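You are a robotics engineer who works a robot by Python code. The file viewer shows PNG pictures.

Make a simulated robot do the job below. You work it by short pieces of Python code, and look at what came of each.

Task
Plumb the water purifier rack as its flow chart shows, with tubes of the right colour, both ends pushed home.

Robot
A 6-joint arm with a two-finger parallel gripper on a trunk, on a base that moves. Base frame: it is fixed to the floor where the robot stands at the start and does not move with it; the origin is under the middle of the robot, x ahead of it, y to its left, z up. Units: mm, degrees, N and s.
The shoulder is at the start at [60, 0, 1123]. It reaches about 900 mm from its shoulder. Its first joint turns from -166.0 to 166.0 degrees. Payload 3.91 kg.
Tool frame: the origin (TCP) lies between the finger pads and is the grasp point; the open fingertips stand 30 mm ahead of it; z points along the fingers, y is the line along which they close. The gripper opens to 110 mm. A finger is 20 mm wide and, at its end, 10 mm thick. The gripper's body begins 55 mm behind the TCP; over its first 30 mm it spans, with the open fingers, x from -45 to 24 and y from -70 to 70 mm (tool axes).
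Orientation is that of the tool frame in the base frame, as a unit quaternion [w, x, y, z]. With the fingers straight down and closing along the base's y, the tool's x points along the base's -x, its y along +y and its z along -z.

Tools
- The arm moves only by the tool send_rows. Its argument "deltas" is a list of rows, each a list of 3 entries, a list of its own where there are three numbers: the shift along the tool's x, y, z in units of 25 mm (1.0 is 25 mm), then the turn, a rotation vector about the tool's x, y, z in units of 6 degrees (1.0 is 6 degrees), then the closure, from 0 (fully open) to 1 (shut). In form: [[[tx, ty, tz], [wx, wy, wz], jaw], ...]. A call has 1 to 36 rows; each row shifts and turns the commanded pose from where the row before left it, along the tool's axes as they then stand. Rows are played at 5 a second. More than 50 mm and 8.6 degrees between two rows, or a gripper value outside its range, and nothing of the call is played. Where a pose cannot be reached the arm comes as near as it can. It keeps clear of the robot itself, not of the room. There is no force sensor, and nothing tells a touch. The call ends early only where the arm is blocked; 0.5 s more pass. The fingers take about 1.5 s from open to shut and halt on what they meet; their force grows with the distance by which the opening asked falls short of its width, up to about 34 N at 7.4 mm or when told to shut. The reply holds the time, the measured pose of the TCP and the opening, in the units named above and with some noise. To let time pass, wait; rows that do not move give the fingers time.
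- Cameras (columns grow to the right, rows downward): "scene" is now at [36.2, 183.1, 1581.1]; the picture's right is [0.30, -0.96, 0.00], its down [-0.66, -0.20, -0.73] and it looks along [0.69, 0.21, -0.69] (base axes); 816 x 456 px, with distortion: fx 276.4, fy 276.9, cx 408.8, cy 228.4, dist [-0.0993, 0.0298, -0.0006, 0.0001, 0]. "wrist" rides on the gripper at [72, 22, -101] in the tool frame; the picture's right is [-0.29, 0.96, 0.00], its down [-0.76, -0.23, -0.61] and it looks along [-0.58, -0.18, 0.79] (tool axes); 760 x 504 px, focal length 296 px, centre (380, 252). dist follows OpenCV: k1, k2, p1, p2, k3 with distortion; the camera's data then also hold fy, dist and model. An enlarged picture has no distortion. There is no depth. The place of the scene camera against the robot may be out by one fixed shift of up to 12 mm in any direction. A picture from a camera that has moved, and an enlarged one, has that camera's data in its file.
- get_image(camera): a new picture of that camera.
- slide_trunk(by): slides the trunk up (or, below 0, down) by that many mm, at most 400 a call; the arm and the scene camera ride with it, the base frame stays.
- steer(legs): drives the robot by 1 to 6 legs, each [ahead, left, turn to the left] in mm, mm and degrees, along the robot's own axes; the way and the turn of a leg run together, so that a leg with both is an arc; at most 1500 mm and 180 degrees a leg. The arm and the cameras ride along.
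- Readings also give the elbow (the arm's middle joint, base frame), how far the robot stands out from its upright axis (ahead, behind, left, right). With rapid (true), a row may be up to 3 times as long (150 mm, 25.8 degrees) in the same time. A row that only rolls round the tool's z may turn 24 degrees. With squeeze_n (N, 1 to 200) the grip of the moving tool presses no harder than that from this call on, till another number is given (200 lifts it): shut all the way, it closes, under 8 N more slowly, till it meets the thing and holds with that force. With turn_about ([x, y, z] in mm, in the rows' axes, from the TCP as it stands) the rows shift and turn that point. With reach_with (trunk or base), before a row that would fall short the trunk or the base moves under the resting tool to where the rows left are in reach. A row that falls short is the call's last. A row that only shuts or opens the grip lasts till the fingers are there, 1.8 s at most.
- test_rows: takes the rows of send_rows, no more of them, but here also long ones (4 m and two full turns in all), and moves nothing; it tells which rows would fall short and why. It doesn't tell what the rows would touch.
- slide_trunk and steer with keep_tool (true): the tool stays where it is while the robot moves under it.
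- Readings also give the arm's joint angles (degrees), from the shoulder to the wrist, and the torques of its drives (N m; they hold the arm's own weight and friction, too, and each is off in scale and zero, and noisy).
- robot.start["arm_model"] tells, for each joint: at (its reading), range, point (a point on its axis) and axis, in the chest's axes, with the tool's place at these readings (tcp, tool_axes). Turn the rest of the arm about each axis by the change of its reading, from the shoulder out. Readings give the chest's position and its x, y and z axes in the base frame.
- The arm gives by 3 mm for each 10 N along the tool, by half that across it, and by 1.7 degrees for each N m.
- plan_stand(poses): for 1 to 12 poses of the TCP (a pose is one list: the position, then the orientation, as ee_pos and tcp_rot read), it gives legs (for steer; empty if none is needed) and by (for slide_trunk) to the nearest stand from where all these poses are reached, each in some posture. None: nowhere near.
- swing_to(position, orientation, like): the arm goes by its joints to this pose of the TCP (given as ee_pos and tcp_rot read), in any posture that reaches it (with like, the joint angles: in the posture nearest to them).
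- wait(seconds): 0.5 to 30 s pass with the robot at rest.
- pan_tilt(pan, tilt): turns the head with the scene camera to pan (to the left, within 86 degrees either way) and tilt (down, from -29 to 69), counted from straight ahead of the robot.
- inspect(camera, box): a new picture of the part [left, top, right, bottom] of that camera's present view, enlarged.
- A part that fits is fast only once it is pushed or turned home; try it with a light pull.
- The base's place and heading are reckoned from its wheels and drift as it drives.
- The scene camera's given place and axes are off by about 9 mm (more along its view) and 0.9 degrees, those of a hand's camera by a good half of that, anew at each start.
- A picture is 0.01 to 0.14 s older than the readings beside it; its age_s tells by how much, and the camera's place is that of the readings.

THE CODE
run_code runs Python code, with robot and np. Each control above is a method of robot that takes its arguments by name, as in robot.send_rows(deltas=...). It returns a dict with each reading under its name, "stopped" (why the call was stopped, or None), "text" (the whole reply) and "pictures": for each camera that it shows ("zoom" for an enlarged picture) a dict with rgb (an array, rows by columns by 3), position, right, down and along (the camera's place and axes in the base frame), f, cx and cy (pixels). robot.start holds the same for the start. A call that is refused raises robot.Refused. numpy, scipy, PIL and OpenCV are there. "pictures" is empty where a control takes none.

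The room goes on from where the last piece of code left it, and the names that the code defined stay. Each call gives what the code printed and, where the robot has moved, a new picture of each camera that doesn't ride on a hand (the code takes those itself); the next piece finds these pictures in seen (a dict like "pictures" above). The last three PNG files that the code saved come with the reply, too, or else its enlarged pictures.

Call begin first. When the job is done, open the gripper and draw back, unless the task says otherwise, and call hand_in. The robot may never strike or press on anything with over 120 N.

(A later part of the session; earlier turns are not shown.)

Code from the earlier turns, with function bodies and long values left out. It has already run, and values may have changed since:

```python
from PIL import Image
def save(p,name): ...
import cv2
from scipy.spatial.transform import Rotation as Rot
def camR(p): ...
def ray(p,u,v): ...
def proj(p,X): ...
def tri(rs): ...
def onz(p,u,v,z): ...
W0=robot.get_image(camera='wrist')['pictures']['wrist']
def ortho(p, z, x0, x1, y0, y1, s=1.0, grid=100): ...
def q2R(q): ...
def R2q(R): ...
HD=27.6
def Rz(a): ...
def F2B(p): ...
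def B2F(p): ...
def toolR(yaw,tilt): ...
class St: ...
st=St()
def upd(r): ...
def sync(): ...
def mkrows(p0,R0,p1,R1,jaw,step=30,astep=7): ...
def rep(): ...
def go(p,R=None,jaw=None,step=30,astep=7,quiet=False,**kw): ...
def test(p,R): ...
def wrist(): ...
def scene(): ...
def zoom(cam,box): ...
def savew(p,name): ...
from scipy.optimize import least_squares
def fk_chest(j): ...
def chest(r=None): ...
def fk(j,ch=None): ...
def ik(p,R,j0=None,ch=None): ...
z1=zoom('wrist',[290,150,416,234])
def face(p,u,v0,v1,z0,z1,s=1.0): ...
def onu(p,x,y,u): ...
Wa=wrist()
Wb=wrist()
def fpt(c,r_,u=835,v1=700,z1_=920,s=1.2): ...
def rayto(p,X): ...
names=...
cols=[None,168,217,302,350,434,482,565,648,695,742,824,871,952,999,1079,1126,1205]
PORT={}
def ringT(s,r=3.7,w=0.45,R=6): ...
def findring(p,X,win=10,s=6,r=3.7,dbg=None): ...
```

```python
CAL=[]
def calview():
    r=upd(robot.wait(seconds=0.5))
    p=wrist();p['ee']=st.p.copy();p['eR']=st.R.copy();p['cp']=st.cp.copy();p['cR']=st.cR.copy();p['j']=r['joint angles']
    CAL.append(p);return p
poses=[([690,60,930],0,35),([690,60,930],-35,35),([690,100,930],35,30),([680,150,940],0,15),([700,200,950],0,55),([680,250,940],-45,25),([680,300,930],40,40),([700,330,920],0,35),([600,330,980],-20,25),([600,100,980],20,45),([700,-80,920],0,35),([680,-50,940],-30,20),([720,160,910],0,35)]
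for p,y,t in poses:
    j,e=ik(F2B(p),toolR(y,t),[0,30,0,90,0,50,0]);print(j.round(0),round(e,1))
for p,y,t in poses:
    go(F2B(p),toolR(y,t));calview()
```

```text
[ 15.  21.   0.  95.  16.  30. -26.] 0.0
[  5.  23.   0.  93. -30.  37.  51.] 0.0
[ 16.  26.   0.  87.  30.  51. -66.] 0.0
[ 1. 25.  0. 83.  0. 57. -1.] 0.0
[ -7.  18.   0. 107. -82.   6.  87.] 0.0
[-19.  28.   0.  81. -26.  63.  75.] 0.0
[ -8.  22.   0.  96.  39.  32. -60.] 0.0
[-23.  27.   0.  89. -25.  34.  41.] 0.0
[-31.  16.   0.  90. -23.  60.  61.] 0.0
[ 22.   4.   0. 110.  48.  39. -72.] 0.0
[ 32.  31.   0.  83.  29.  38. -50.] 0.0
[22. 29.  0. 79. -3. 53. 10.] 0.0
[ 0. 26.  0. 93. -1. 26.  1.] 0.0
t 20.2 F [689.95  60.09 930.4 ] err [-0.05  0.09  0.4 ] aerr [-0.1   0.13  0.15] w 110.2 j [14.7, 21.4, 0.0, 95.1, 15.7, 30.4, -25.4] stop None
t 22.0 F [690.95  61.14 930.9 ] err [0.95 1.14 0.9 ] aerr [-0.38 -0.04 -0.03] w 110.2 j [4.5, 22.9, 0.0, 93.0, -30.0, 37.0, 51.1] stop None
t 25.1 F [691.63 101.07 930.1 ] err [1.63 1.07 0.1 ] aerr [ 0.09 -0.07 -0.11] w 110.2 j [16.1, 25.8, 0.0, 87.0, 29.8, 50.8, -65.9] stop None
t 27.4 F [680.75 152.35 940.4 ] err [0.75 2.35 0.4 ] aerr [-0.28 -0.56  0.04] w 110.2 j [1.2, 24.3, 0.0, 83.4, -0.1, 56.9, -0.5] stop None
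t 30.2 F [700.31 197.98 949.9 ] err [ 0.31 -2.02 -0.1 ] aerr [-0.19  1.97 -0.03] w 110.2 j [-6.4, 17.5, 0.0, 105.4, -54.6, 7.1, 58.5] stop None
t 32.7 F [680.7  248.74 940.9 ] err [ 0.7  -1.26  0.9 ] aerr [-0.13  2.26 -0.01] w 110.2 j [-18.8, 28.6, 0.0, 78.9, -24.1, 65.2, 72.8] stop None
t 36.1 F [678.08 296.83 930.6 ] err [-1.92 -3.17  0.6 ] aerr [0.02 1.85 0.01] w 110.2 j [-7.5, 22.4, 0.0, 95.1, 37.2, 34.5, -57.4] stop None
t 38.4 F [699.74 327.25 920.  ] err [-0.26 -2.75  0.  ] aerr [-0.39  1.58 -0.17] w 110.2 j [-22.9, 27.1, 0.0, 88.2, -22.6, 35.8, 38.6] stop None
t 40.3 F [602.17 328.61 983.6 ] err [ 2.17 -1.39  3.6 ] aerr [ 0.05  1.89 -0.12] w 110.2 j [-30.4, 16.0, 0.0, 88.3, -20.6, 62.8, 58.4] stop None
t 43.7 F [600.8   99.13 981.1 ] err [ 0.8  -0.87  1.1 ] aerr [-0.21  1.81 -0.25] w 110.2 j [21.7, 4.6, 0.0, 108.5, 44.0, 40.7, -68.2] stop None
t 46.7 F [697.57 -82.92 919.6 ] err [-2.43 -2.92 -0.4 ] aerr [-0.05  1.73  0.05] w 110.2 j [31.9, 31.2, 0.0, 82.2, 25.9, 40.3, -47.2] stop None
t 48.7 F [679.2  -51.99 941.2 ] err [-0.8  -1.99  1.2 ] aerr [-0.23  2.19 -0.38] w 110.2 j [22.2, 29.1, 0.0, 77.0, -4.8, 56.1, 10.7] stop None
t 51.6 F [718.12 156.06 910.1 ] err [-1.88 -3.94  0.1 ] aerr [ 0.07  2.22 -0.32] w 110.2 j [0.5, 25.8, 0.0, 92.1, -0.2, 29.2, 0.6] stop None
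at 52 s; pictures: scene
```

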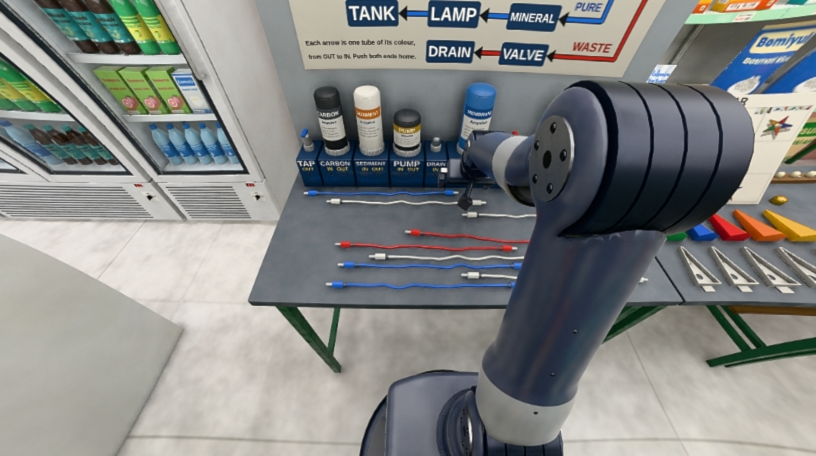

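```python
# nominal mount
Ms=[(p['eR'].T@(p['position']-p['ee']),p['eR'].T@camR(p)) for p in CAL]
print(np.array([m[0] for m in Ms]).mean(0),np.array([m[0] for m in Ms]).std(0))
Mt=np.array([m[0] for m in Ms]).mean(0); MR=Rot.from_matrix(np.array([m[1] for m in Ms])).mean().as_matrix(); print(MR.T.round(4).tolist())
print(np.degrees([Rot.from_matrix(m[1].T@MR).magnitude() for m in Ms]))
OBS=[]
for k,p in enumerate(CAL):
    n0=len(OBS)
    for n in names:
        o=findring(p,PORT[n],r=4,win=12)
        if o and o[1]>0.8 and np.linalg.norm(F2B(PORT[n])-p['position'])<480: OBS.append((k,n,proj(p,F2B(o[0]))[0]))
    print(k,len(OBS)-n0,end='; ')
def ortn(R): return Rot.from_matrix(R).as_matrix()
def corrcam(p,he,dp=np.zeros(6)):
    q=dict(p);R=ortn(camR(p));o=np.array(p['position'],float)
    o=o+R@he[:3]+dp[:3];R=Rot.from_rotvec(np.radians(dp[3:])).as_matrix()@R@Rot.from_rotvec(np.radians(he[3:6])).as_matrix()
    q['position']=o;q['right'],q['down'],q['along']=R.T
    if len(he)>6: q['f']=p['f']*(1+he[6]/100)
    return q
used=[n for n in names if sum(o[1]==n for o in OBS)>=2]
def ba(nhe=6,sp=0.4,sa=0.08):
    def f(x):
        he=x[:nhe];P=x[nhe:nhe+3*len(used)].reshape(-1,3);D=x[nhe+3*len(used):].reshape(-1,6)
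        cs=[corrcam(p,he,D[k]) for k,p in enumerate(CAL)]
        res=[(proj(cs[k],F2B(P[used.index(n)]))[0]-uv)/0.15 for k,n,uv in OBS if n in used]
        return np.r_[np.ravel(res),(D[:,:3]/sp).ravel(),(D[:,3:]/sa).ravel()]
    x0=np.r_[np.zeros(nhe),np.ravel([PORT[n] for n in used]),np.zeros(6*len(CAL))]
    s=least_squares(f,x0,loss='soft_l1',f_scale=2)
    cov=np.linalg.inv(s.jac.T@s.jac)
    print('he',s.x[:nhe],'sd',np.sqrt(np.diag(cov))[:nhe],'cost',s.cost,len(s.fun))
    return s
s=ba(); print(s.x[6:6+3*len(used)].reshape(-1,3),used); print(s.x[6+3*len(used):].reshape(-1,6))
s7=ba(7)
```

```text
[  71.33   21.   -100.18] [0.63 1.04 0.92]
[[-0.2894, 0.9572, -0.0001], [-0.7604, -0.2299, -0.6074], [-0.5814, -0.1757, 0.7944]]
[0.11 0.04 0.17 0.11 0.04 0.03 0.13 0.19 0.17 0.15 0.11 0.01 0.18]
0 9; 1 7; 2 8; 3 11; 4 13; 5 6; 6 8; 7 9; 8 9; 9 13; 10 6; 11 5; 12 9; he [-3.68  0.36 -8.96 -0.3  -0.06 -0.45] sd [0.34 0.85 0.46 0.06 0.08 0.07] cost 26.99444358829298 304
[[ 793.47  523.33  870.76]
 [ 793.84  487.06  870.86]
 [ 794.49  423.63  871.01]
 [ 794.91  387.44  871.14]
 [ 795.61  324.19  871.35]
 [ 795.84  288.02  871.54]
 [ 796.36  224.93  871.81]
 [ 797.    161.95  872.03]
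 [ 797.36  126.04  872.11]
 [ 797.74   90.13  872.24]
 [ 798.44   27.34  872.42]
 [ 798.98   -8.57  872.45]
 [ 799.51  -71.17  872.72]
 [ 799.99 -106.98  872.8 ]
 [ 800.78 -169.61  872.98]
 [ 801.07 -205.25  873.08]
 [ 801.87 -268.01  873.3 ]] ['CARB_I', 'CARB_O', 'SED_I', 'SED_O', 'PUMP_I', 'PUMP_O', 'DRAIN_I', 'MEM_I', 'MEM_W', 'MEM_P', 'VAL_I', 'VAL_O', 'LAMP_I', 'LAMP_O', 'MIN_I', 'MIN_O', 'TANK_I']
[[-0.29 -0.19  0.29 -0.01 -0.03  0.  ]
 [ 0.35 -0.14  0.28 -0.04 -0.09 -0.01]
 [ 0.03  0.11 -0.47 -0.02  0.06  0.  ]
 [-0.01  0.24  0.51  0.1  -0.04  0.  ]
 [ 0.43 -0.62  0.07 -0.01 -0.03  0.02]
 [-0.11  0.51 -0.33  0.02  0.05  0.09]
 [ 0.13  0.38 -0.48 -0.08  0.02 -0.01]
 [-0.17 -0.39  0.32  0.06  0.    0.  ]
 [ 0.26 -0.09 -0.02 -0.03 -0.04  0.  ]
 [-0.52 -0.22 -0.02 -0.05  0.03 -0.01]
 [ 0.55  0.14 -0.18  0.05  0.02 -0.09]
 [-0.16  0.04 -0.48  0.02  0.11  0.  ]
 [-0.48  0.19  0.5  -0.04 -0.08 -0.03]]
he [-3.73  0.4  -8.71 -0.29 -0.06 -0.45 -0.09] sd [0.35 0.85 0.64 0.07 0.08 0.07 0.17] cost 26.843945413870586 304
at 52 s; pictures: none, as the robot has not moved
```

```python
HE=s.x[:6].copy()
PB={n:F2B(P) for n,P in zip(used,s.x[6:6+3*len(used)].reshape(-1,3))}
for i in range(4):
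    r=upd(robot.wait(seconds=0.5));p=wrist();print(st.p,r['tcp_rot'],p['position'],p['position']-st.R@Mt,fk(r['joint angles'])[0])
print('zero rows')
for i in range(5):
    r=upd(robot.send_rows(deltas=[[[0,0,0],[0,0,0],0]]));p=wrist();print(st.p,r['tcp_rot'],p['position'],p['position']-st.R@Mt,fk(r['joint angles'])[0])
```

```text
[564.1 471.  910.1] [0.274, -0.226, 0.932, 0.067] [453.4 438.  954.6] [564.51 471.72 908.97] [563.87 472.03 911.02]
[564.1 471.  910.1] [0.274, -0.226, 0.932, 0.067] [453.5 438.  954.6] [564.61 471.72 908.97] [563.87 472.03 911.02]
[564.1 471.  910.1] [0.274, -0.226, 0.932, 0.067] [453.5 438.  954.6] [564.61 471.72 908.97] [564.42 472.32 911.71]
[564.1 471.  910.1] [0.274, -0.226, 0.932, 0.067] [453.5 438.  954.6] [564.61 471.72 908.97] [564.42 472.32 911.71]
zero rows
[564.1 471.  910.1] [0.274, -0.226, 0.932, 0.067] [453.5 438.  954.6] [564.61 471.72 908.97] [563.87 472.03 911.02]
[564.1 471.  910.1] [0.274, -0.226, 0.932, 0.067] [453.5 438.  954.6] [564.61 471.72 908.97] [563.87 472.03 911.02]
[564.1 471.  910.1] [0.274, -0.226, 0.932, 0.067] [453.5 438.  954.6] [564.61 471.72 908.97] [564.42 472.32 911.71]
[564.1 471.  910.1] [0.274, -0.226, 0.932, 0.067] [453.5 438.  954.6] [564.61 471.72 908.97] [564.42 472.32 911.71]
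[564.1 471.  910.1] [0.274, -0.226, 0.932, 0.067] [453.5 438.  954.6] [564.61 471.72 908.97] [564.42 472.32 911.71]
at 56 s; pictures: scene
```

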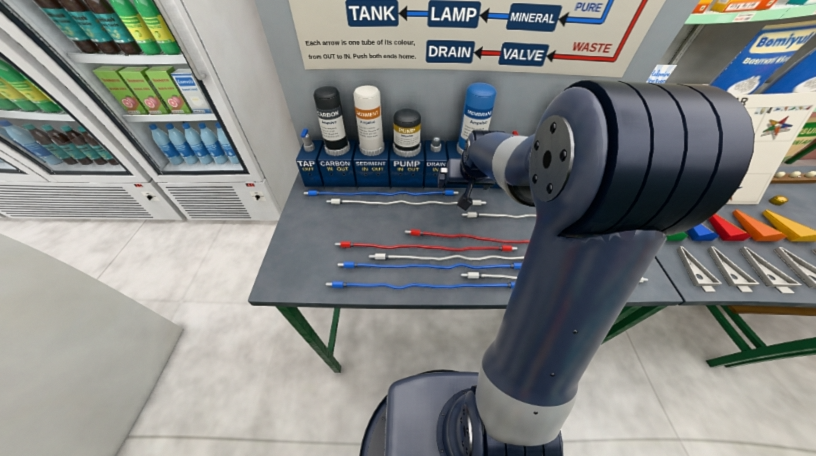

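```python
s2=ba(6,0.05,0.01)
def cw(p): return corrcam(p,HE)
def pnp(p,PBd=None,ret=False):
    PBd=PBd or PB
    q=cw(p);ob=[]
    for n,X in PBd.items():
        o=findring(q,B2F(X),r=4,win=6)
        if o and o[1]>0.8 and np.linalg.norm(X-q['position'])<450: ob.append((X,proj(q,F2B(o[0]))[0]))
    def f(x):
        c=corrcam(p,HE,x); return np.r_[np.ravel([(proj(c,X)[0]-uv)/0.12 for X,uv in ob]),x[:3]/3,x[3:]/0.3]
    s=least_squares(f,np.zeros(6));return s.x,len(ob),np.sqrt(np.mean(s.fun[:-6]**2))*.12
sync()
for i in range(6):
    r=upd(robot.send_rows(deltas=[[[0,0.08,0],[0,0,0],0]]));p=wrist();x,n,e=pnp(p)
    print(B2F(st.p),B2F(p['position']),B2F(p['position']+x[:3]),x[3:],n,round(e,2),B2F(np.degrees(Rot.from_matrix(camR(p)@MR.T@st.cR.T).as_rotvec())))
```

```text
he [-3.62  0.47 -8.97 -0.29 -0.08 -0.49] sd [0.14 0.33 0.13 0.02 0.02 0.02] cost 360.8633969420732 304
[718.65 158.15 909.  ] [603.76 181.2  954.8 ] [604.18 179.93 954.68] [0.01 0.   0.03] 9 0.05 [ 0.03 -0.11 -0.  ]
[719.87 161.57 910.8 ] [604.63 182.66 955.5 ] [604.83 182.13 955.07] [-0.14 -0.06  0.01] 9 0.04 [ 0.22 -0.13  0.02]
[718.84 163.69 909.7 ] [605.36 185.56 955.5 ] [605.02 184.27 954.95] [-0.11 -0.03  0.  ] 10 0.06 [ 0.17 -0.13  0.01]
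[717.24 164.3  909.5 ] [603.56 187.51 955.9 ] [604.48 186.29 954.69] [-0.03  0.02 -0.03] 9 0.03 [ 0.06 -0.14  0.06]
[717.85 166.13 909.2 ] [604.4  189.56 954.9 ] [604.65 187.95 954.51] [-0.02  0.   -0.04] 9 0.05 [ 0.03 -0.13  0.1 ]
[718.4  169.34 910.3 ] [603.99 191.58 954.4 ] [604.65 190.44 954.72] [ 0.02 -0.01  0.02] 9 0.05 [ 0.06 -0.11 -0.03]
at 59 s; pictures: scene
```

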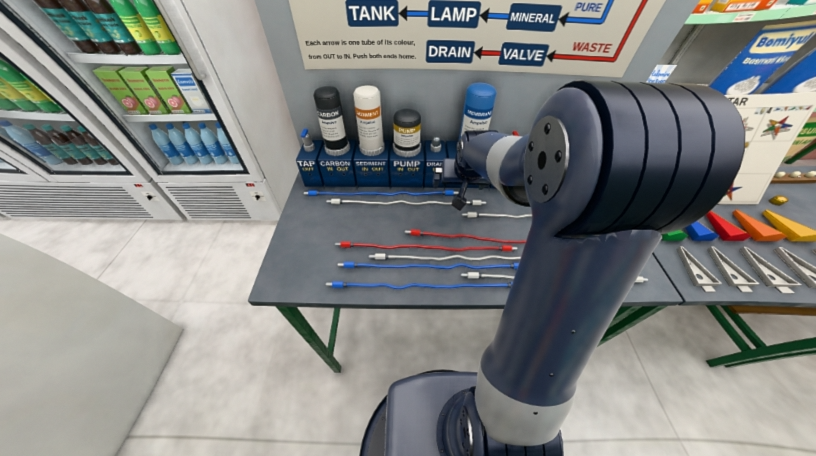

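```python
P=np.array([PB[n] for n in used]);c0=P.mean(0);d=np.linalg.svd(P-c0)[2][0];d*=np.sign(d[1])
HD=float(np.degrees(np.arctan2(d[1],d[0]))-90);print(HD,d)
PB['TAP_O']=PB['CARB_I']+d*63
for n in names: print(n,B2F(PB[n]))
def resync():
    if np.linalg.norm(st.p-st.cp)>2.8 or np.degrees(Rot.from_matrix(st.R.T@st.cR).magnitude())>0.6: sync()
def mv(pF,R=None,fix=True,**kw):
    resync(); p=F2B(pF); R=st.cR.copy() if R is None else R
    r=go(p,R,quiet=True,**kw)
    if fix and (np.linalg.norm(st.p-p)>2.8 or np.degrees(Rot.from_matrix(st.R.T@R).magnitude())>0.6):
        sync(); kw.pop('jaw',None); r=go(p,R,quiet=True,**kw)
    rep(); return r
sync()
V=[]
for p,y,t in [([620,150,1000],0,0),([620,380,1000],0,0),([620,-100,1000],0,0)]:
    mv(p,toolR(y,t));V.append(cw(wrist()))
for i,p in enumerate(V): savew(p,'abc'[i]+'.png')
```

```text
28.19951597980362 [-0.47  0.88 -0.  ]
TAP_O [798.9  578.   870.56]
CARB_I [798.9  515.   870.76]
CARB_O [798.89 478.73 870.86]
SED_I [798.88 415.29 871.01]
SED_O [798.92 379.1  871.14]
PUMP_I [798.96 315.84 871.35]
PUMP_O [798.81 279.67 871.54]
DRAIN_I [798.67 216.58 871.81]
MEM_I [798.66 153.61 872.03]
MEM_W [798.63 117.69 872.11]
MEM_P [798.64  81.78 872.24]
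VAL_I [798.68  18.99 872.42]
VAL_O [798.84 -16.93 872.45]
LAMP_I [798.73 -79.53 872.72]
LAMP_O [ 798.82 -115.34  872.8 ]
MIN_I [ 798.96 -177.98  872.98]
MIN_O [ 798.88 -213.62  873.08]
TANK_I [ 799.02 -276.39  873.3 ]
t 61.0 F [619.51 150.63 999.6 ] err [-0.49  0.63 -0.4 ] aerr [ 0.03 -0.36  0.18] w 110.2 j [0.5, 19.8, 0.0, 77.6, -0.1, 82.3, -0.6] stop None
t 63.8 F [621.97 379.54 999.5 ] err [ 1.97 -0.46 -0.5 ] aerr [-0.06 -0.22  0.18] w 110.2 j [-27.7, 28.7, 0.0, 65.3, -0.2, 85.8, 27.6] stop None
t 67.7 F [ 621.26 -101.75 1001.2 ] err [ 1.26 -1.75  1.2 ] aerr [ 0.08 -0.14  0.18] w 110.2 j [31.0, 31.1, 0.0, 61.5, 0.1, 87.2, -31.2] stop None
at 68 s; pictures: scene, a.png, b.png, c.png
```

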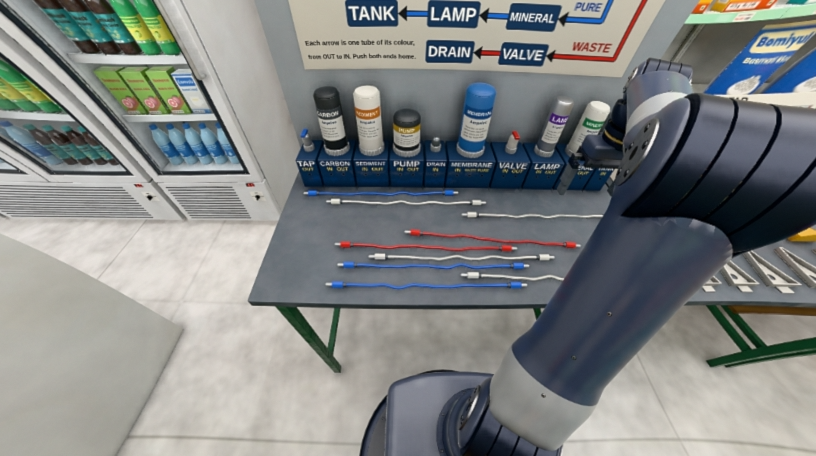

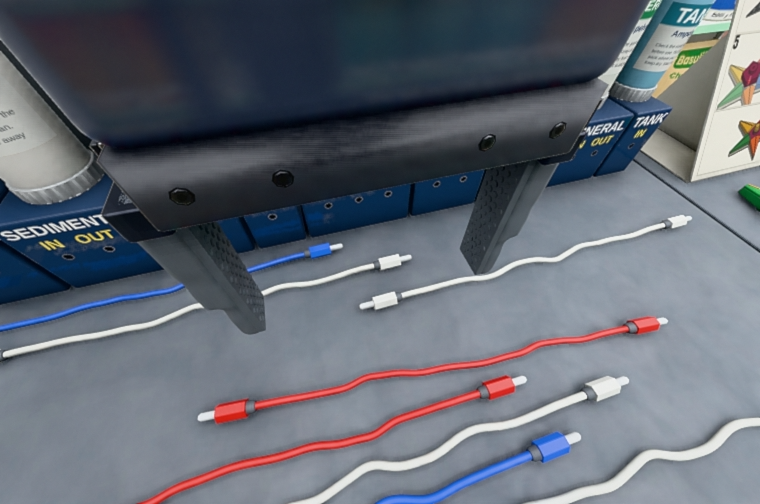

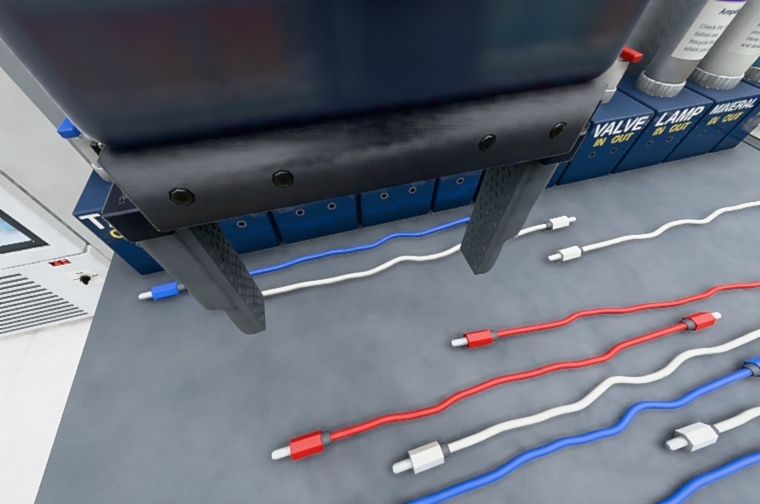

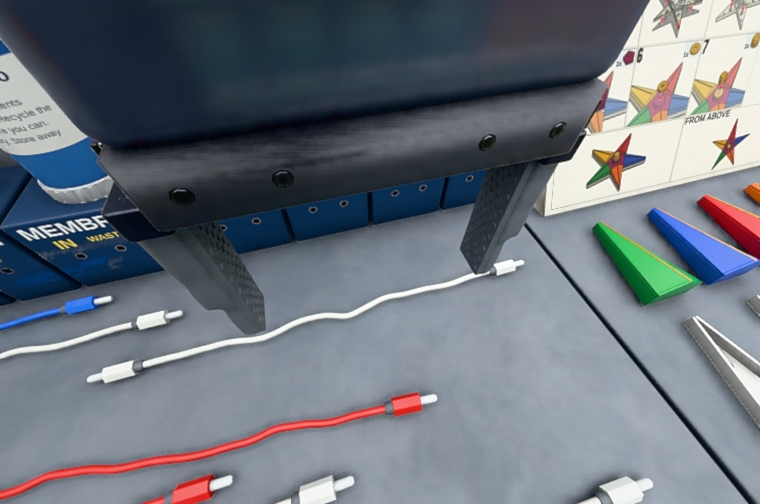

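```python
def rr(p,x,y): H,Wd=p['rgb'].shape[:2]; return ray(p,Wd-1-x,H-1-y)
for ob in [[(0,360,306),(1,547.5,259),(2,86.5,380)],[(0,412,257),(1,576,218),(2,184,313)],[(0,198,418),(1,451,343)],[(0,527,380),(1,721,316),(2,232,480)],[(0,668,321),(2,437,398)],[(0,692,219),(2,524,262)],[(0,343,246),(2,113,298)]]:
    X,e=tri([rr(V[k],x,y) for k,x,y in ob]);print(B2F(X),np.round(e,1))
def zat(XF,size=126,p=None):
    p=p or cw(wrist());uv=proj(p,F2B(XF))[0];w=size;h=size*504/760
    x0=np.clip(uv[0]-w/2,0,760-w);y0=np.clip(uv[1]-h/2,0,504-h)
    return cw(zoom('wrist',[x0,y0,x0+w,y0+h]))
mv([660,90,930],toolR(0,0)); Z1=zat([672,105,828]);savew(Z1,'a.png')
mv([660,120,900],toolR(-90,25)); Z2=zat([672,105,828]);savew(Z2,'b.png'); savew(wrist(),'c.png')
```

```text
[686.28 147.15 828.23] [1.1 0.7 0.6]
[732.14  71.41 828.53] [0.6 1.  0.4]
[624.85 300.12 827.68] [0.7 0.7]
[574.19  21.68 829.37] [1.  0.9 1.4]
[ 583.19 -146.22  832.22] [0.7 0.7]
[ 686.97 -298.66  832.97] [0.9 0.9]
[771.82 146.16 827.3 ] [0.5 0.5]
t 69.6 F [660.73  89.95 931.2 ] err [ 0.73 -0.05  1.2 ] aerr [-0.17 -0.19  0.29] w 110.2 j [7.9, 29.9, 0.0, 75.9, -0.2, 73.9, -8.0] stop None
t 73.1 F [658.74 122.22 900.  ] err [-1.26  2.22  0.  ] aerr [ 0.25 -0.08 -0.29] w 110.2 j [-6.5, 32.7, 0.0, 80.7, -26.0, 71.6, 106.3] stop None
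at 73 s; pictures: scene, a.png, b.png, c.png
```

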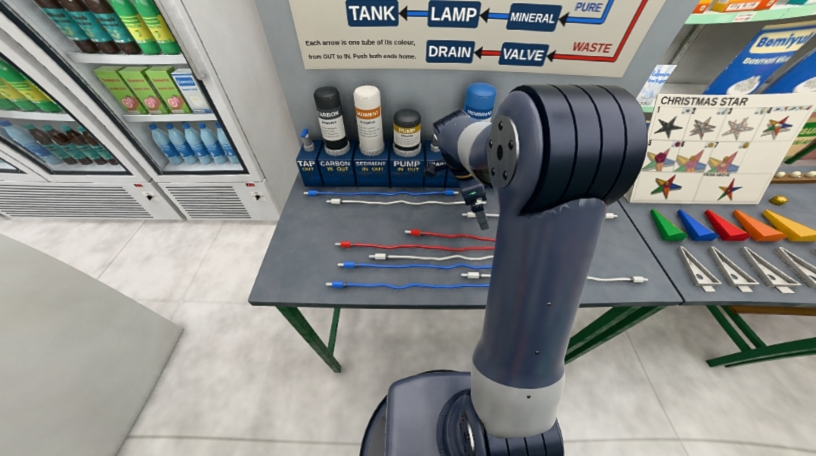

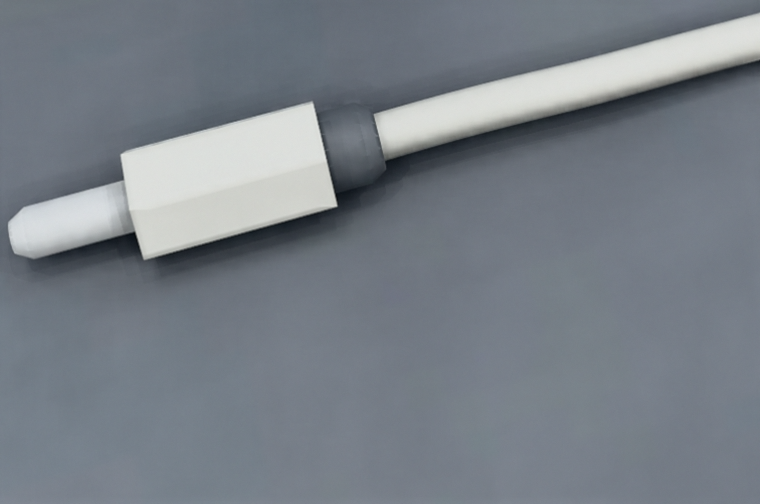

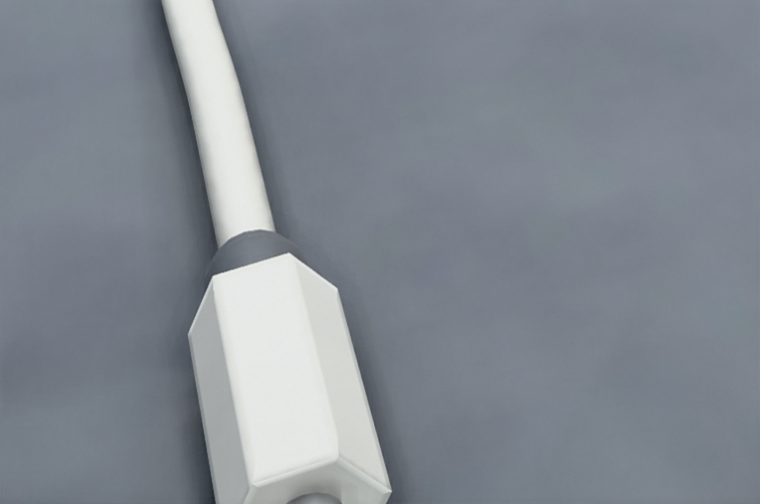

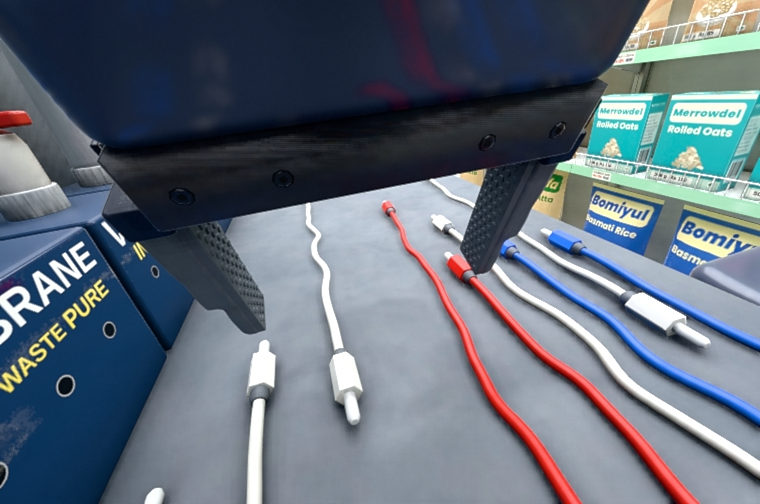

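```python
pts={}
for nm,a,b in [('far_tube',(314,101),(213,276)),('near_tube',(327,162),(290,253)),('far_tip',(121,154),(250,488)),('near_tip',(133,210),(338,460)),('side_tube',(337,206),(336,289)),('side_tip',(144,259),(391,491))]:
    X,e=tri([rr(Z1,*a),rr(Z2,*b)]);pts[nm]=B2F(X);print(nm,B2F(X),np.round(e,2))
def rz(p,x,y,z):
    o,d=rr(p,x,y);return B2F(o+d*(z-o[2])/d[2])
zc=pts['side_tip'][2]
for nm,xy in [('tip',(10,236)),('stemA',(80,192)),('stemB',(90,245)),('tipA',(8,224)),('tipB',(15,251)),('chamfA',(22,207)),('chamfB',(36,259)),('boot',(381,136)),('tubeA',(420,103)),('tubeB',(431,149))]: print(nm,rz(Z1,*xy,zc))
Wc=cw(wrist())
# rack profile from earlier view
q=cw(CAL[-1])
Image.fromarray(face(q,798.7,0,300,800,960,3)).save('a.png')
```

```text
far_tube [688.93 108.74 835.78] [0.79 0.79]
near_tube [681.09 108.68 835.41] [0.38 0.38]
far_tip [688.93 132.59 835.27] [0.63 0.63]
near_tip [681.4  132.27 834.93] [0.71 0.71]
side_tube [677.78 108.79 829.33] [0.62 0.62]
side_tip [677.59 132.51 829.32] [0.66 0.66]
tip [685.69 147.43 829.32]
stemA [689.05 138.6  829.32]
stemB [681.83 138.26 829.32]
tipA [687.32 147.51 829.32]
tipB [683.6  147.03 829.32]
chamfA [689.06 145.66 829.32]
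chamfB [681.87 144.71 829.32]
boot [686.04 101.29 829.32]
tubeA [689.14  95.5  829.32]
tubeB [682.55  95.65 829.32]
at 73 s; pictures: a.png
```

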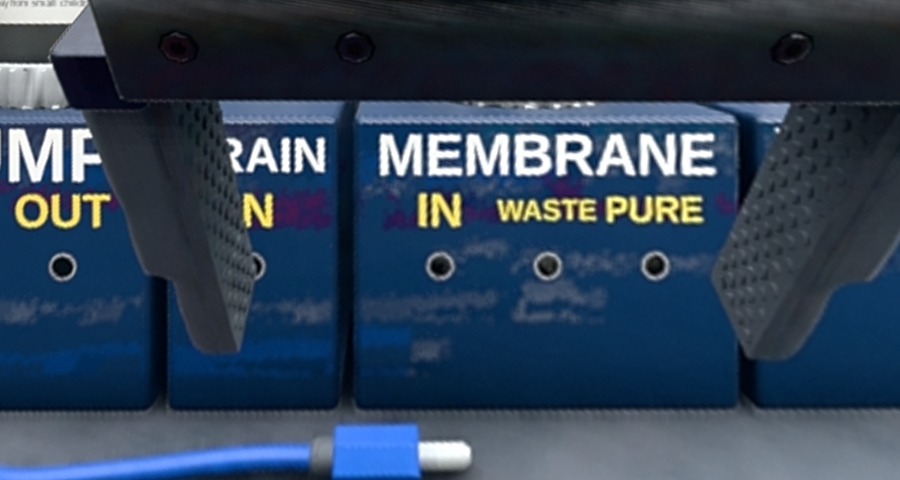

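```python
mv([600,200,1000],toolR(-45,20))
mv([520,400,1000],toolR(0,0))
S=scene();uv=proj(S,st.p+[0,0,70])[0];print(uv)
def drawbox(p,im,col=(0,255,0)):
    P=np.array([[x,y,z] for x in(-45,24) for y in(-70,70) for z in(-55,-85)],float)
    uv=proj(p,st.p+P@st.R.T)
    for i in range(8):
        for j in range(i):
            if (P[i]!=P[j]).sum()==1: cv2.line(im,tuple(uv[i].astype(int)),tuple(uv[j].astype(int)),col,1)
    return im
z=zoom('scene',[uv[0]-130,uv[1]-73,uv[0]+130,uv[1]+73]);Image.fromarray(drawbox(z,z['rgb'].copy())).save('a.png')
r=upd(robot.send_rows(deltas=[[[0,0,0],[0,0,0],0.78]]));st.jaw=0.78;print(r['gripper_width'])
mv([520,400,1000],toolR(80,0))
z=zoom('scene',[uv[0]-130,uv[1]-73,uv[0]+130,uv[1]+73]);Image.fromarray(drawbox(z,z['rgb'].copy())).save('b.png')
z=cw(zoom('wrist',[290,130,470,250]));im=z['rgb'].copy();w=st.r['gripper_width']/2
for y in(-w,w,-w-10,w+10):
    uv=proj(z,st.p+np.array([[10,y,0],[10,y,30],[-10,y,30],[-10,y,0]])@st.R.T);cv2.polylines(im,[uv.round().astype(np.int32)],False,(0,255,0),1)
Image.fromarray(im[::-1,::-1]).save('c.png')
```

```text
t 75.4 F [ 601.59  199.73 1000.4 ] err [ 1.59 -0.27  0.4 ] aerr [ 0.05  0.37 -0.04] w 110.2 j [-14.7, 12.0, 0.0, 89.1, -18.3, 69.8, 64.9] stop None
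t 78.0 F [ 522.3   398.71 1000.9 ] err [ 2.3  -1.29  0.9 ] aerr [-0.03  0.36 -0.32] w 110.2 j [-36.5, 17.5, 0.0, 80.3, 0.3, 82.4, 36.9] stop None
[354.73 181.19]
24.5
t 82.2 F [ 521.44  399.86 1000.8 ] err [ 1.44 -0.14  0.8 ] aerr [0.11 0.31 0.03] w 24.5 j [-36.5, 17.5, 0.0, 80.3, 0.4, 82.4, -43.5] stop None
at 82 s; pictures: scene, a.png, b.png, c.png
```

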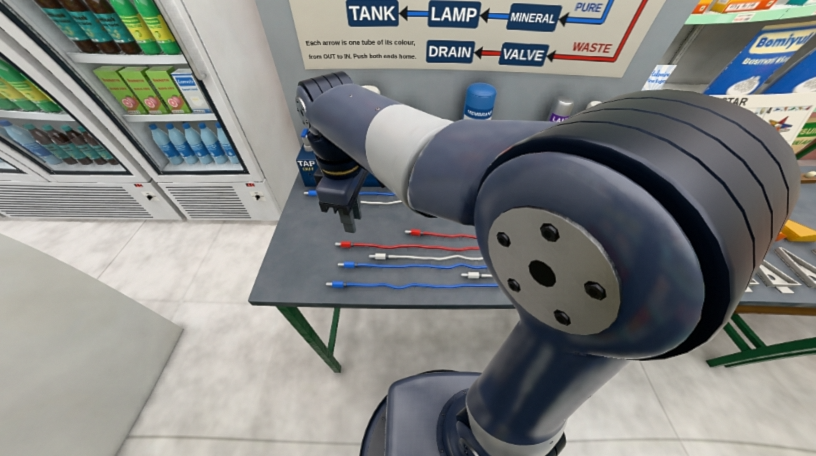

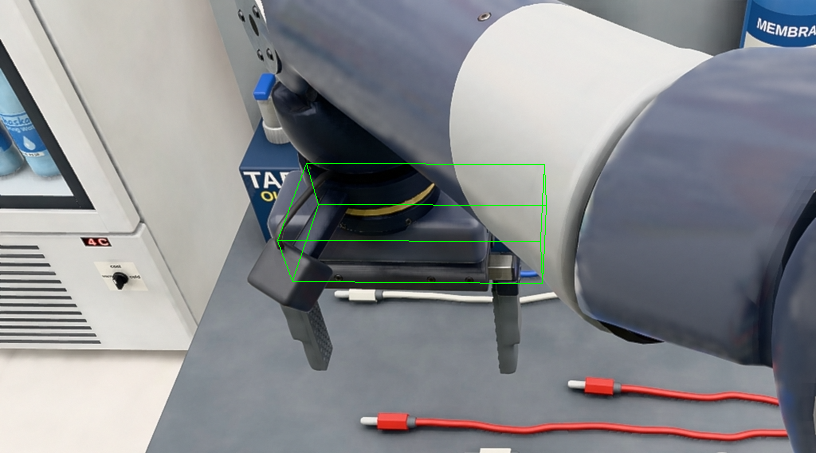

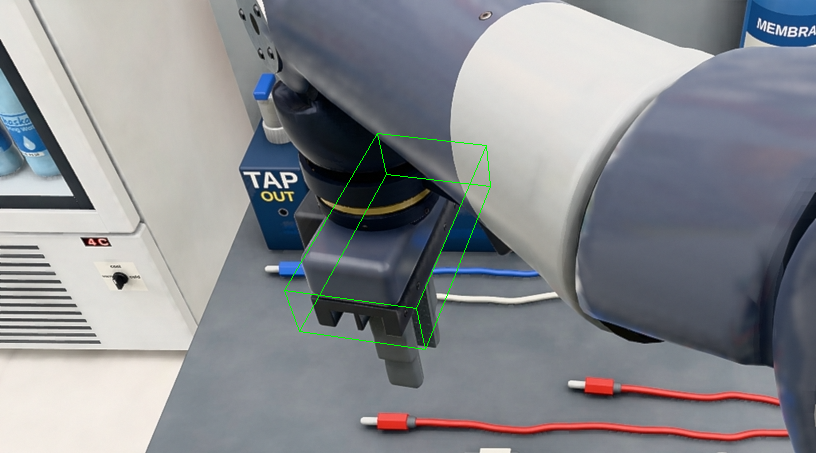

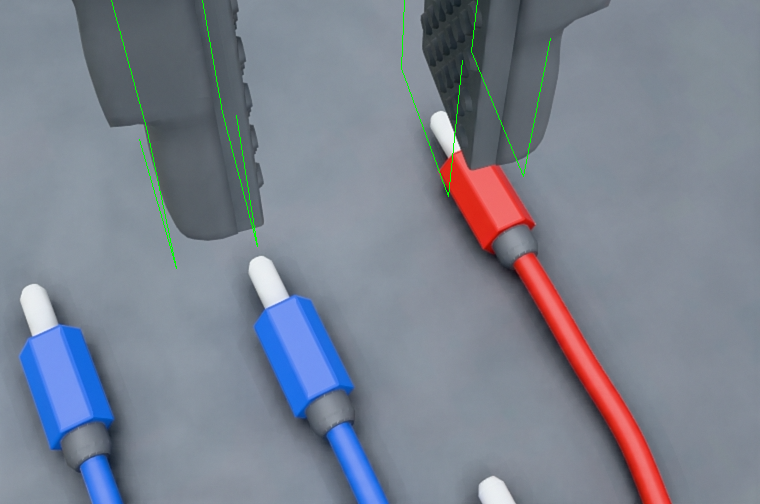

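```python
mv([560,460,1000],toolR(0,0))
Mt=np.array([71.5,21.5,-100.5]); MR=ortn(MR)
CT=Mt+MR@HE[:3]; CR=MR@Rot.from_rotvec(np.radians(HE[3:])).as_matrix(); print(CT)
def tcam(p):
    q=dict(p);q['position']=CT.copy();q['right'],q['down'],q['along']=CR.T;return q
def grip(w=None,jaw=None,**kw):
    st.jaw=float(np.clip(1-w/110.4,0,1)) if jaw is None else jaw
    r=upd(robot.send_rows(deltas=[[[0,0,0],[0,0,0],st.jaw]],**kw));return r['gripper_width']
def ztool(Xt,size=126):
    uv=proj(tcam(W0),np.array(Xt,float))[0];w=size;h=size*504/760
    return zoom('wrist',[uv[0]-w/2,uv[1]-h/2,uv[0]+w/2,uv[1]+h/2])
FT={}
for nm,w in [('a',14),('o',110)]:
    grip(w);upd(robot.wait(seconds=0.5));ww=st.r['gripper_width'];print(ww)
    if nm=='a': FT['a']=(ww,tcam(ztool([0,0,28])))
    else: FT['b']=(ww,tcam(ztool([0,55,28])));FT['c']=(ww,tcam(ztool([0,-55,28])))
for k,(ww,p) in FT.items():
    im=np.clip(p['rgb'].astype(float)*1.8,0,255).astype(np.uint8)
    for y in(-ww/2,ww/2):
        for x in(-10,10): cv2.circle(im,tuple(proj(p,[x,y,30])[0].round().astype(int)),3,(255,0,0),-1)
    Image.fromarray(im[::-1,::-1]).save(k+'.png')
```

```text
t 84.9 F [561.88 460.67 999.7 ] err [ 1.88  0.67 -0.3 ] aerr [-0.14  0.39 -0.18] w 24.5 j [-39.5, 28.1, 0.0, 66.1, 0.2, 86.0, 39.8] stop None
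[  77.5    19.47 -107.84]
13.4
109.4
at 88 s; pictures: scene, a.png, b.png, c.png
```

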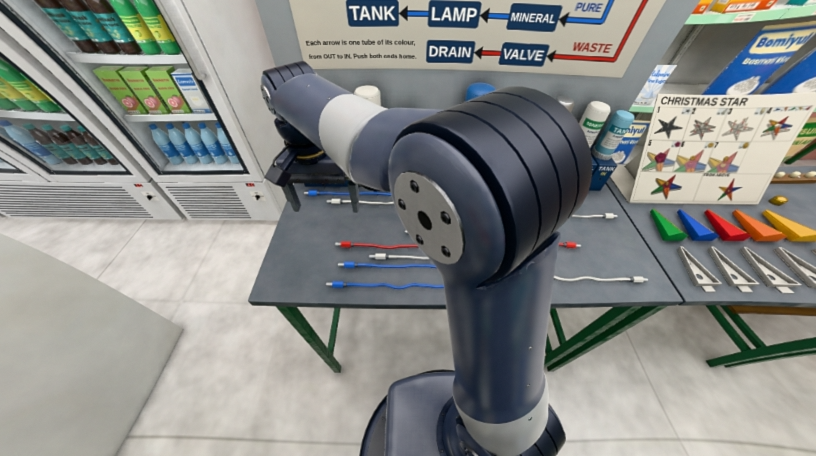

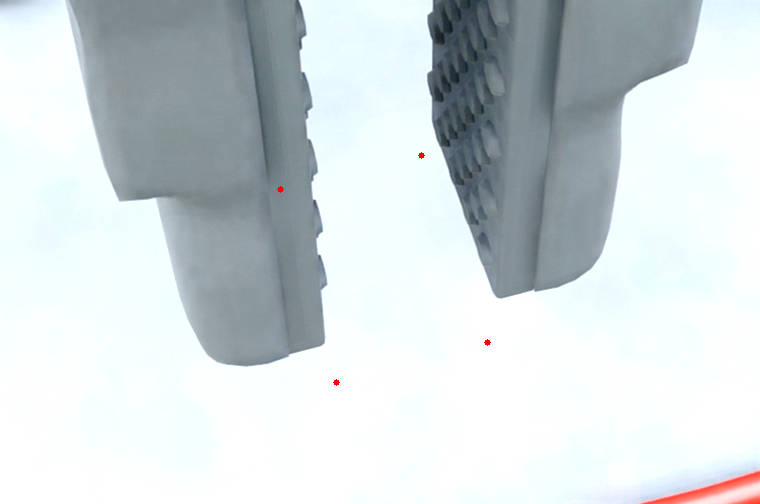

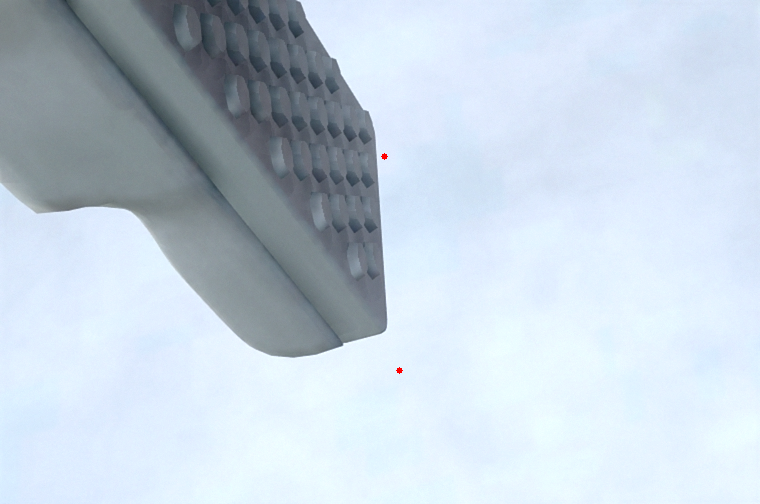

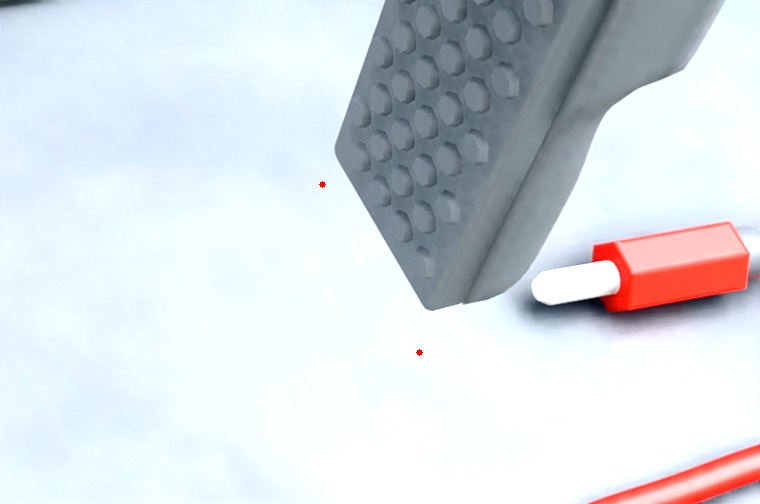

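```python
ob=[('a',1,0,(326,345)),('a',-1,0,(497,299)),('b',1,0,(387,333)),('c',-1,0,(428,312)),('b',1,1,(374,118)),('c',-1,1,(333,148)),('a',-1,1,(433,122))]
def f(x):
    res=[]
    for k,sg,far,uv in ob:
        ww,p=FT[k];X=[x[0]-far*x[4],x[1]+sg*(ww/2+x[3]),x[2]+far*x[5]]
        res+=list(proj(p,X)[0]-[759-uv[0],503-uv[1]])
    return res
s_=least_squares(f,[10,0,30,0,20,0]);print(s_.x,s_.fun)
for z in (28,30):
    s2_=least_squares(lambda x:f([x[0],x[1],z,x[2],x[3],0]),[10,0,0,20]);print(z,s2_.x,s2_.fun)
```

```text
[ 7.5  -0.78 27.87  0.9  19.78 -0.03] [-0.37  0.3  -0.72 -0.88 -0.36  1.74 -0.44 -0.9   0.35 -4.01  0.65 -0.49  1.06  4.27]
28 [ 7.43 -0.79  0.93 19.82] [ 0.03  0.17 -1.01 -0.83 -0.52  1.76 -0.24 -0.97  0.11 -4.    0.99 -0.61  0.84  4.28]
30 [ 6.43 -1.    1.45 20.1 ] [ 5.47 -1.62 -4.52 -0.27 -3.29  2.1   3.47 -2.28 -2.47 -3.79  4.46 -1.82 -2.46  4.69]
at 88 s; pictures: none, as the robot has not moved
```

```python
from scipy.spatial import ConvexHull
from scipy import ndimage as ndi
TT=np.array([-2.4,-0.8,27.9])
DIM=dict(R=7.5,L=24.,r=3.5,S=15.,c=1.6,rt=1.9)
def parts(D=None):
    D=D or DIM
    a=np.radians(np.arange(6)*60);hx=np.array([[s_,D['R']*np.cos(t),D['R']*np.sin(t)] for s_ in(-D['L'],0) for t in a])
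    a=np.radians(np.arange(24)*15);stem=np.array([[s_,r_*np.cos(t),r_*np.sin(t)] for s_,r_ in((0,D['r']),(D['S']-D['c'],D['r']),(D['S'],D['rt'])) for t in a])
    boot=np.array([[s_,r_*np.cos(t),r_*np.sin(t)] for s_,r_ in((-D['L'],5.8),(-D['L']-5,5.6),(-D['L']-8,3.8)) for t in a])
    tube=np.array([[s_,r_*np.cos(t),r_*np.sin(t)] for s_,r_ in((-D['L']-7,4),(-D['L']-30,5)) for t in a])
    return hx,stem,boot,tube
def hidden(o,X,eqs,eps=0.3):
    # segment o->X crosses convex polytope?
    d=X-o;L=np.linalg.norm(d,axis=1);t0=np.zeros(len(X));t1=1-eps/L
    for e in eqs:
        den=d@e[:3];num=-(o@e[:3]+e[3])
        with np.errstate(divide='ignore',invalid='ignore'): t=num/den
        t0=np.where(den<0,np.maximum(t0,t),t0);t1=np.where(den>0,np.minimum(t1,t),t1)
    return t0<t1
def fingers_tool(w,m=0.8):
    out=[]
    for sg in(1,-1):
        out.append(np.array([[TT[0]+x,TT[1]+sg*y,TT[2]+z] for x in(-10-m,10+m) for y in(w/2-m+0.3,w/2+11) for z in(m,-25)]))
        out.append(np.array([[TT[0]+x,TT[1]+sg*y,TT[2]+z] for x in(-13,13) for y in(w/2+2,w/2+15) for z in(-17,-90)]))
        out.append(np.array([[TT[0]+x,TT[1]+sg*y,TT[2]+z] for x in(-10-m,10+m) for y in(w/2-m+0.3,w/2+11) for z in(-20,-90)]))
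    return out
def toolpose(q):
    R=camR(q)@CR.T;return q['position']-R@CT,R
def samples(q,t,R,w=None,D=None,ds=0.8,crease=True):
    # returns list of (part, i, j, frac)
    ps=parts(D);o=R.T@(q['position']-t)
    eq=[ConvexHull(P).equations for P in ps]
    occ=[]
    if w is not None:
        tp,tR=toolpose(q)
        occ=[ConvexHull((tp+F@tR.T-t)@R).equations for F in fingers_tool(w)]
    out=[]
    for k in(0,1):
        P=ps[k];uv=proj(q,t+P@R.T);h=ConvexHull(uv).vertices
        ed=[(h[i],h[(i+1)%len(h)],1.0) for i in range(len(h))]
        if k==0 and crease:
            have={frozenset(e[:2]) for e in ed}
            for i in range(6):
                for e in((i,i+6),(i,(i+1)%6),(i+6,(i+1)%6+6)):
                    if frozenset(e) not in have: ed.append((e[0],e[1],0.5))
        for i,j,wt in ed:
            if k==1 and i<24 and j<24: continue
            L=np.linalg.norm(P[i]-P[j]);n=max(1,int(L/ds));fr=(np.arange(n)+.5)/n
            if L>4: fr=fr[(fr*L>0.7)&((1-fr)*L>0.7)]
            X=P[i]+fr[:,None]*(P[j]-P[i]);hid=np.zeros(len(X),bool)
            for m,E in enumerate(eq):
                if m==k and wt==1.0: continue
                hid|=hidden(o,X,E)
            for E in occ: hid|=hidden(o,X,E)
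            out+=[(k,i,j,f_,wt) for f_ in fr[~hid]]
    return out
def spts(sm,D=None):
    ps=parts(D);A=np.array([ps[k][i] for k,i,j,f_,w in sm]);B=np.array([ps[k][j] for k,i,j,f_,w in sm]);f_=np.array([s_[3] for s_ in sm])[:,None]
    return A+f_*(B-A),A,B
def edges(q,t,R,sm,rng,D=None):
    if 'blur' not in q: q['blur']=cv2.GaussianBlur(q['rgb'].astype(np.float32),(0,0),1.0)
    X,A,B=spts(sm,D);uv=proj(q,t+X@R.T);d=proj(q,t+B@R.T)-proj(q,t+A@R.T);d/=np.linalg.norm(d,axis=1)[:,None]+1e-9;n=np.stack([d[:,1],-d[:,0]],1)
    k=np.arange(-rng-1,rng+1.01,0.5);prof=0
    for o in(-2,0,2):
        G=(uv[:,None]+n[:,None]*k[None,:,None]+d[:,None]*o).astype(np.float32)
        prof=prof+cv2.remap(q['blur'],G[...,0],G[...,1],cv2.INTER_LINEAR,borderMode=cv2.BORDER_REPLICATE)/3
    g=np.linalg.norm(prof[:,4:]-prof[:,:-4],axis=2)/2;kk=k[2:-2]
    gw=np.sqrt(g)*np.exp(-(kk/(rng*1.3))**2/2);gw[:,1:-1]*=((g[:,1:-1]>=g[:,2:])&(g[:,1:-1]>=g[:,:-2]));gw[:,0]=gw[:,-1]=0
    i=gw.argmax(1);gm=g[np.arange(len(i)),i]
    H,Wd=q['rgb'].shape[:2];ok=(uv[:,0]>3)&(uv[:,0]<Wd-3)&(uv[:,1]>3)&(uv[:,1]<H-3)&(gw.max(1)>0)
    wt=np.clip(gm/15,0,1)*ok*np.array([s_[4] for s_ in sm])
    return uv+n*kk[i][:,None],n,wt
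def fitplug(qs,t,R,w=None,sig=(5,5,5,15,10,10),rngs=(25,15,10,6,4,3),prior=None,fitD=False):
    # pose increments in the plug's prior frame
    t0,R0=prior or (t.copy(),R.copy());sig=np.array(sig,float);D=dict(DIM);keys=list(D)
    x=np.r_[R0.T@(t-t0),np.degrees(Rot.from_matrix(R0.T@R).as_rotvec()),[D[k] for k in keys] if fitD else []]
    def un(x): return t0+R0@x[:3],R0@Rot.from_rotvec(np.radians(x[3:6])).as_matrix(),(dict(zip(keys,x[6:])) if fitD else DIM)
    for rng in rngs:
        t,R,D=un(x);dat=[]
        for q in qs:
            sm=samples(q,t,R,w,D);dat.append((q,sm)+edges(q,t,R,sm,rng,D))
        def f(x):
            t,R,D=un(x);res=[((proj(q,t+spts(sm,D)[0]@R.T)-e)*n).sum(1)*wt for q,sm,e,n,wt in dat]
            return np.r_[np.concatenate(res),4*x[:6]/sig]
        fs=max(0.8,rng/5)
        s_=least_squares(f,x,loss=lambda z:np.where(np.arange(len(z))<len(z)-6,np.array([np.log1p(z),1/(1+z),-1/(1+z)**2]),np.array([z,np.ones_like(z),np.zeros_like(z)])),f_scale=fs);x=s_.x
    t,R,D=un(x);wt=np.concatenate([d[4] for d in dat]);res=s_.fun[:-6]
    inl=((abs(res)<1.5*np.maximum(wt,1e-6))*wt).sum()/sum(sum(s[4] for s in d[1]) for d in dat)
    return t,R,dict(inl=round(float(inl),2),n=len(res),x=x[:6],D=D)
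def overlay(q,t,R,w=None,im=None,col=(0,255,0)):
    im=q['rgb'].copy() if im is None else im;sm=samples(q,t,R,w)
    for u in proj(q,t+spts(sm)[0]@R.T): cv2.circle(im,(int(round(u[0])),int(round(u[1]))),1,col,-1)
    return im
def plugR(yaw): return Rz(HD+yaw)
def ang(R):
    a=B2F(R[:,0]);yaw=np.degrees(np.arctan2(a[1],a[0]));pit=np.degrees(np.arcsin(a[2]))
    l=np.cross([0,0,1],R[:,0]);l/=np.linalg.norm(l);up=np.cross(R[:,0],l)
    return np.array([yaw,pit,(np.degrees(np.arctan2(R[:,1]@up,R[:,1]@l))+30)%60-30])
ims=[]
for q in (Z1,Z2):
    t,R,i=fitplug([q],F2B([685.2,132.4,829.3]),plugR(90));print(B2F(t),ang(R),i)
    ims.append(overlay(q,t,R)[::-1,::-1])
t,R,i=fitplug([Z1],F2B([685.2,132.4,829.3]),plugR(90),sig=(5,5,.05,15,10,10),fitD=True);print(B2F(t),ang(R),i)
Image.fromarray(ims[0]).save('a.png');Image.fromarray(ims[1]).save('b.png')
```

```text
[686.39 132.54 827.76] [90.35 -0.41  0.12] {'inl': 0.65, 'n': 205, 'x': array([ 0.14, -1.19, -1.54,  0.12,  0.41,  0.35]), 'D': {'R': 7.5, 'L': 24.0, 'r': 3.5, 'S': 15.0, 'c': 1.6, 'rt': 1.9}}
[684.5  132.45 828.18] [90.31 -0.96  1.92] {'inl': 0.52, 'n': 212, 'x': array([ 0.05,  0.7 , -1.12,  1.92,  0.97,  0.29]), 'D': {'R': 7.5, 'L': 24.0, 'r': 3.5, 'S': 15.0, 'c': 1.6, 'rt': 1.9}}
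[685.62 132.36 829.3 ] [90.48 -0.16  1.9 ] {'inl': 0.91, 'n': 201, 'x': array([-0.04, -0.42,  0.  ,  1.9 ,  0.16,  0.48]), 'D': {'R': np.float64(7.575915233709554), 'L': np.float64(23.775212494468043), 'r': np.float64(3.1672351181752756), 'S': np.float64(14.838767928029522), 'c': np.float64(2.1266933375608055), 'rt': np.float64(1.9945112890769343)}}
at 88 s; pictures: a.png, b.png
```

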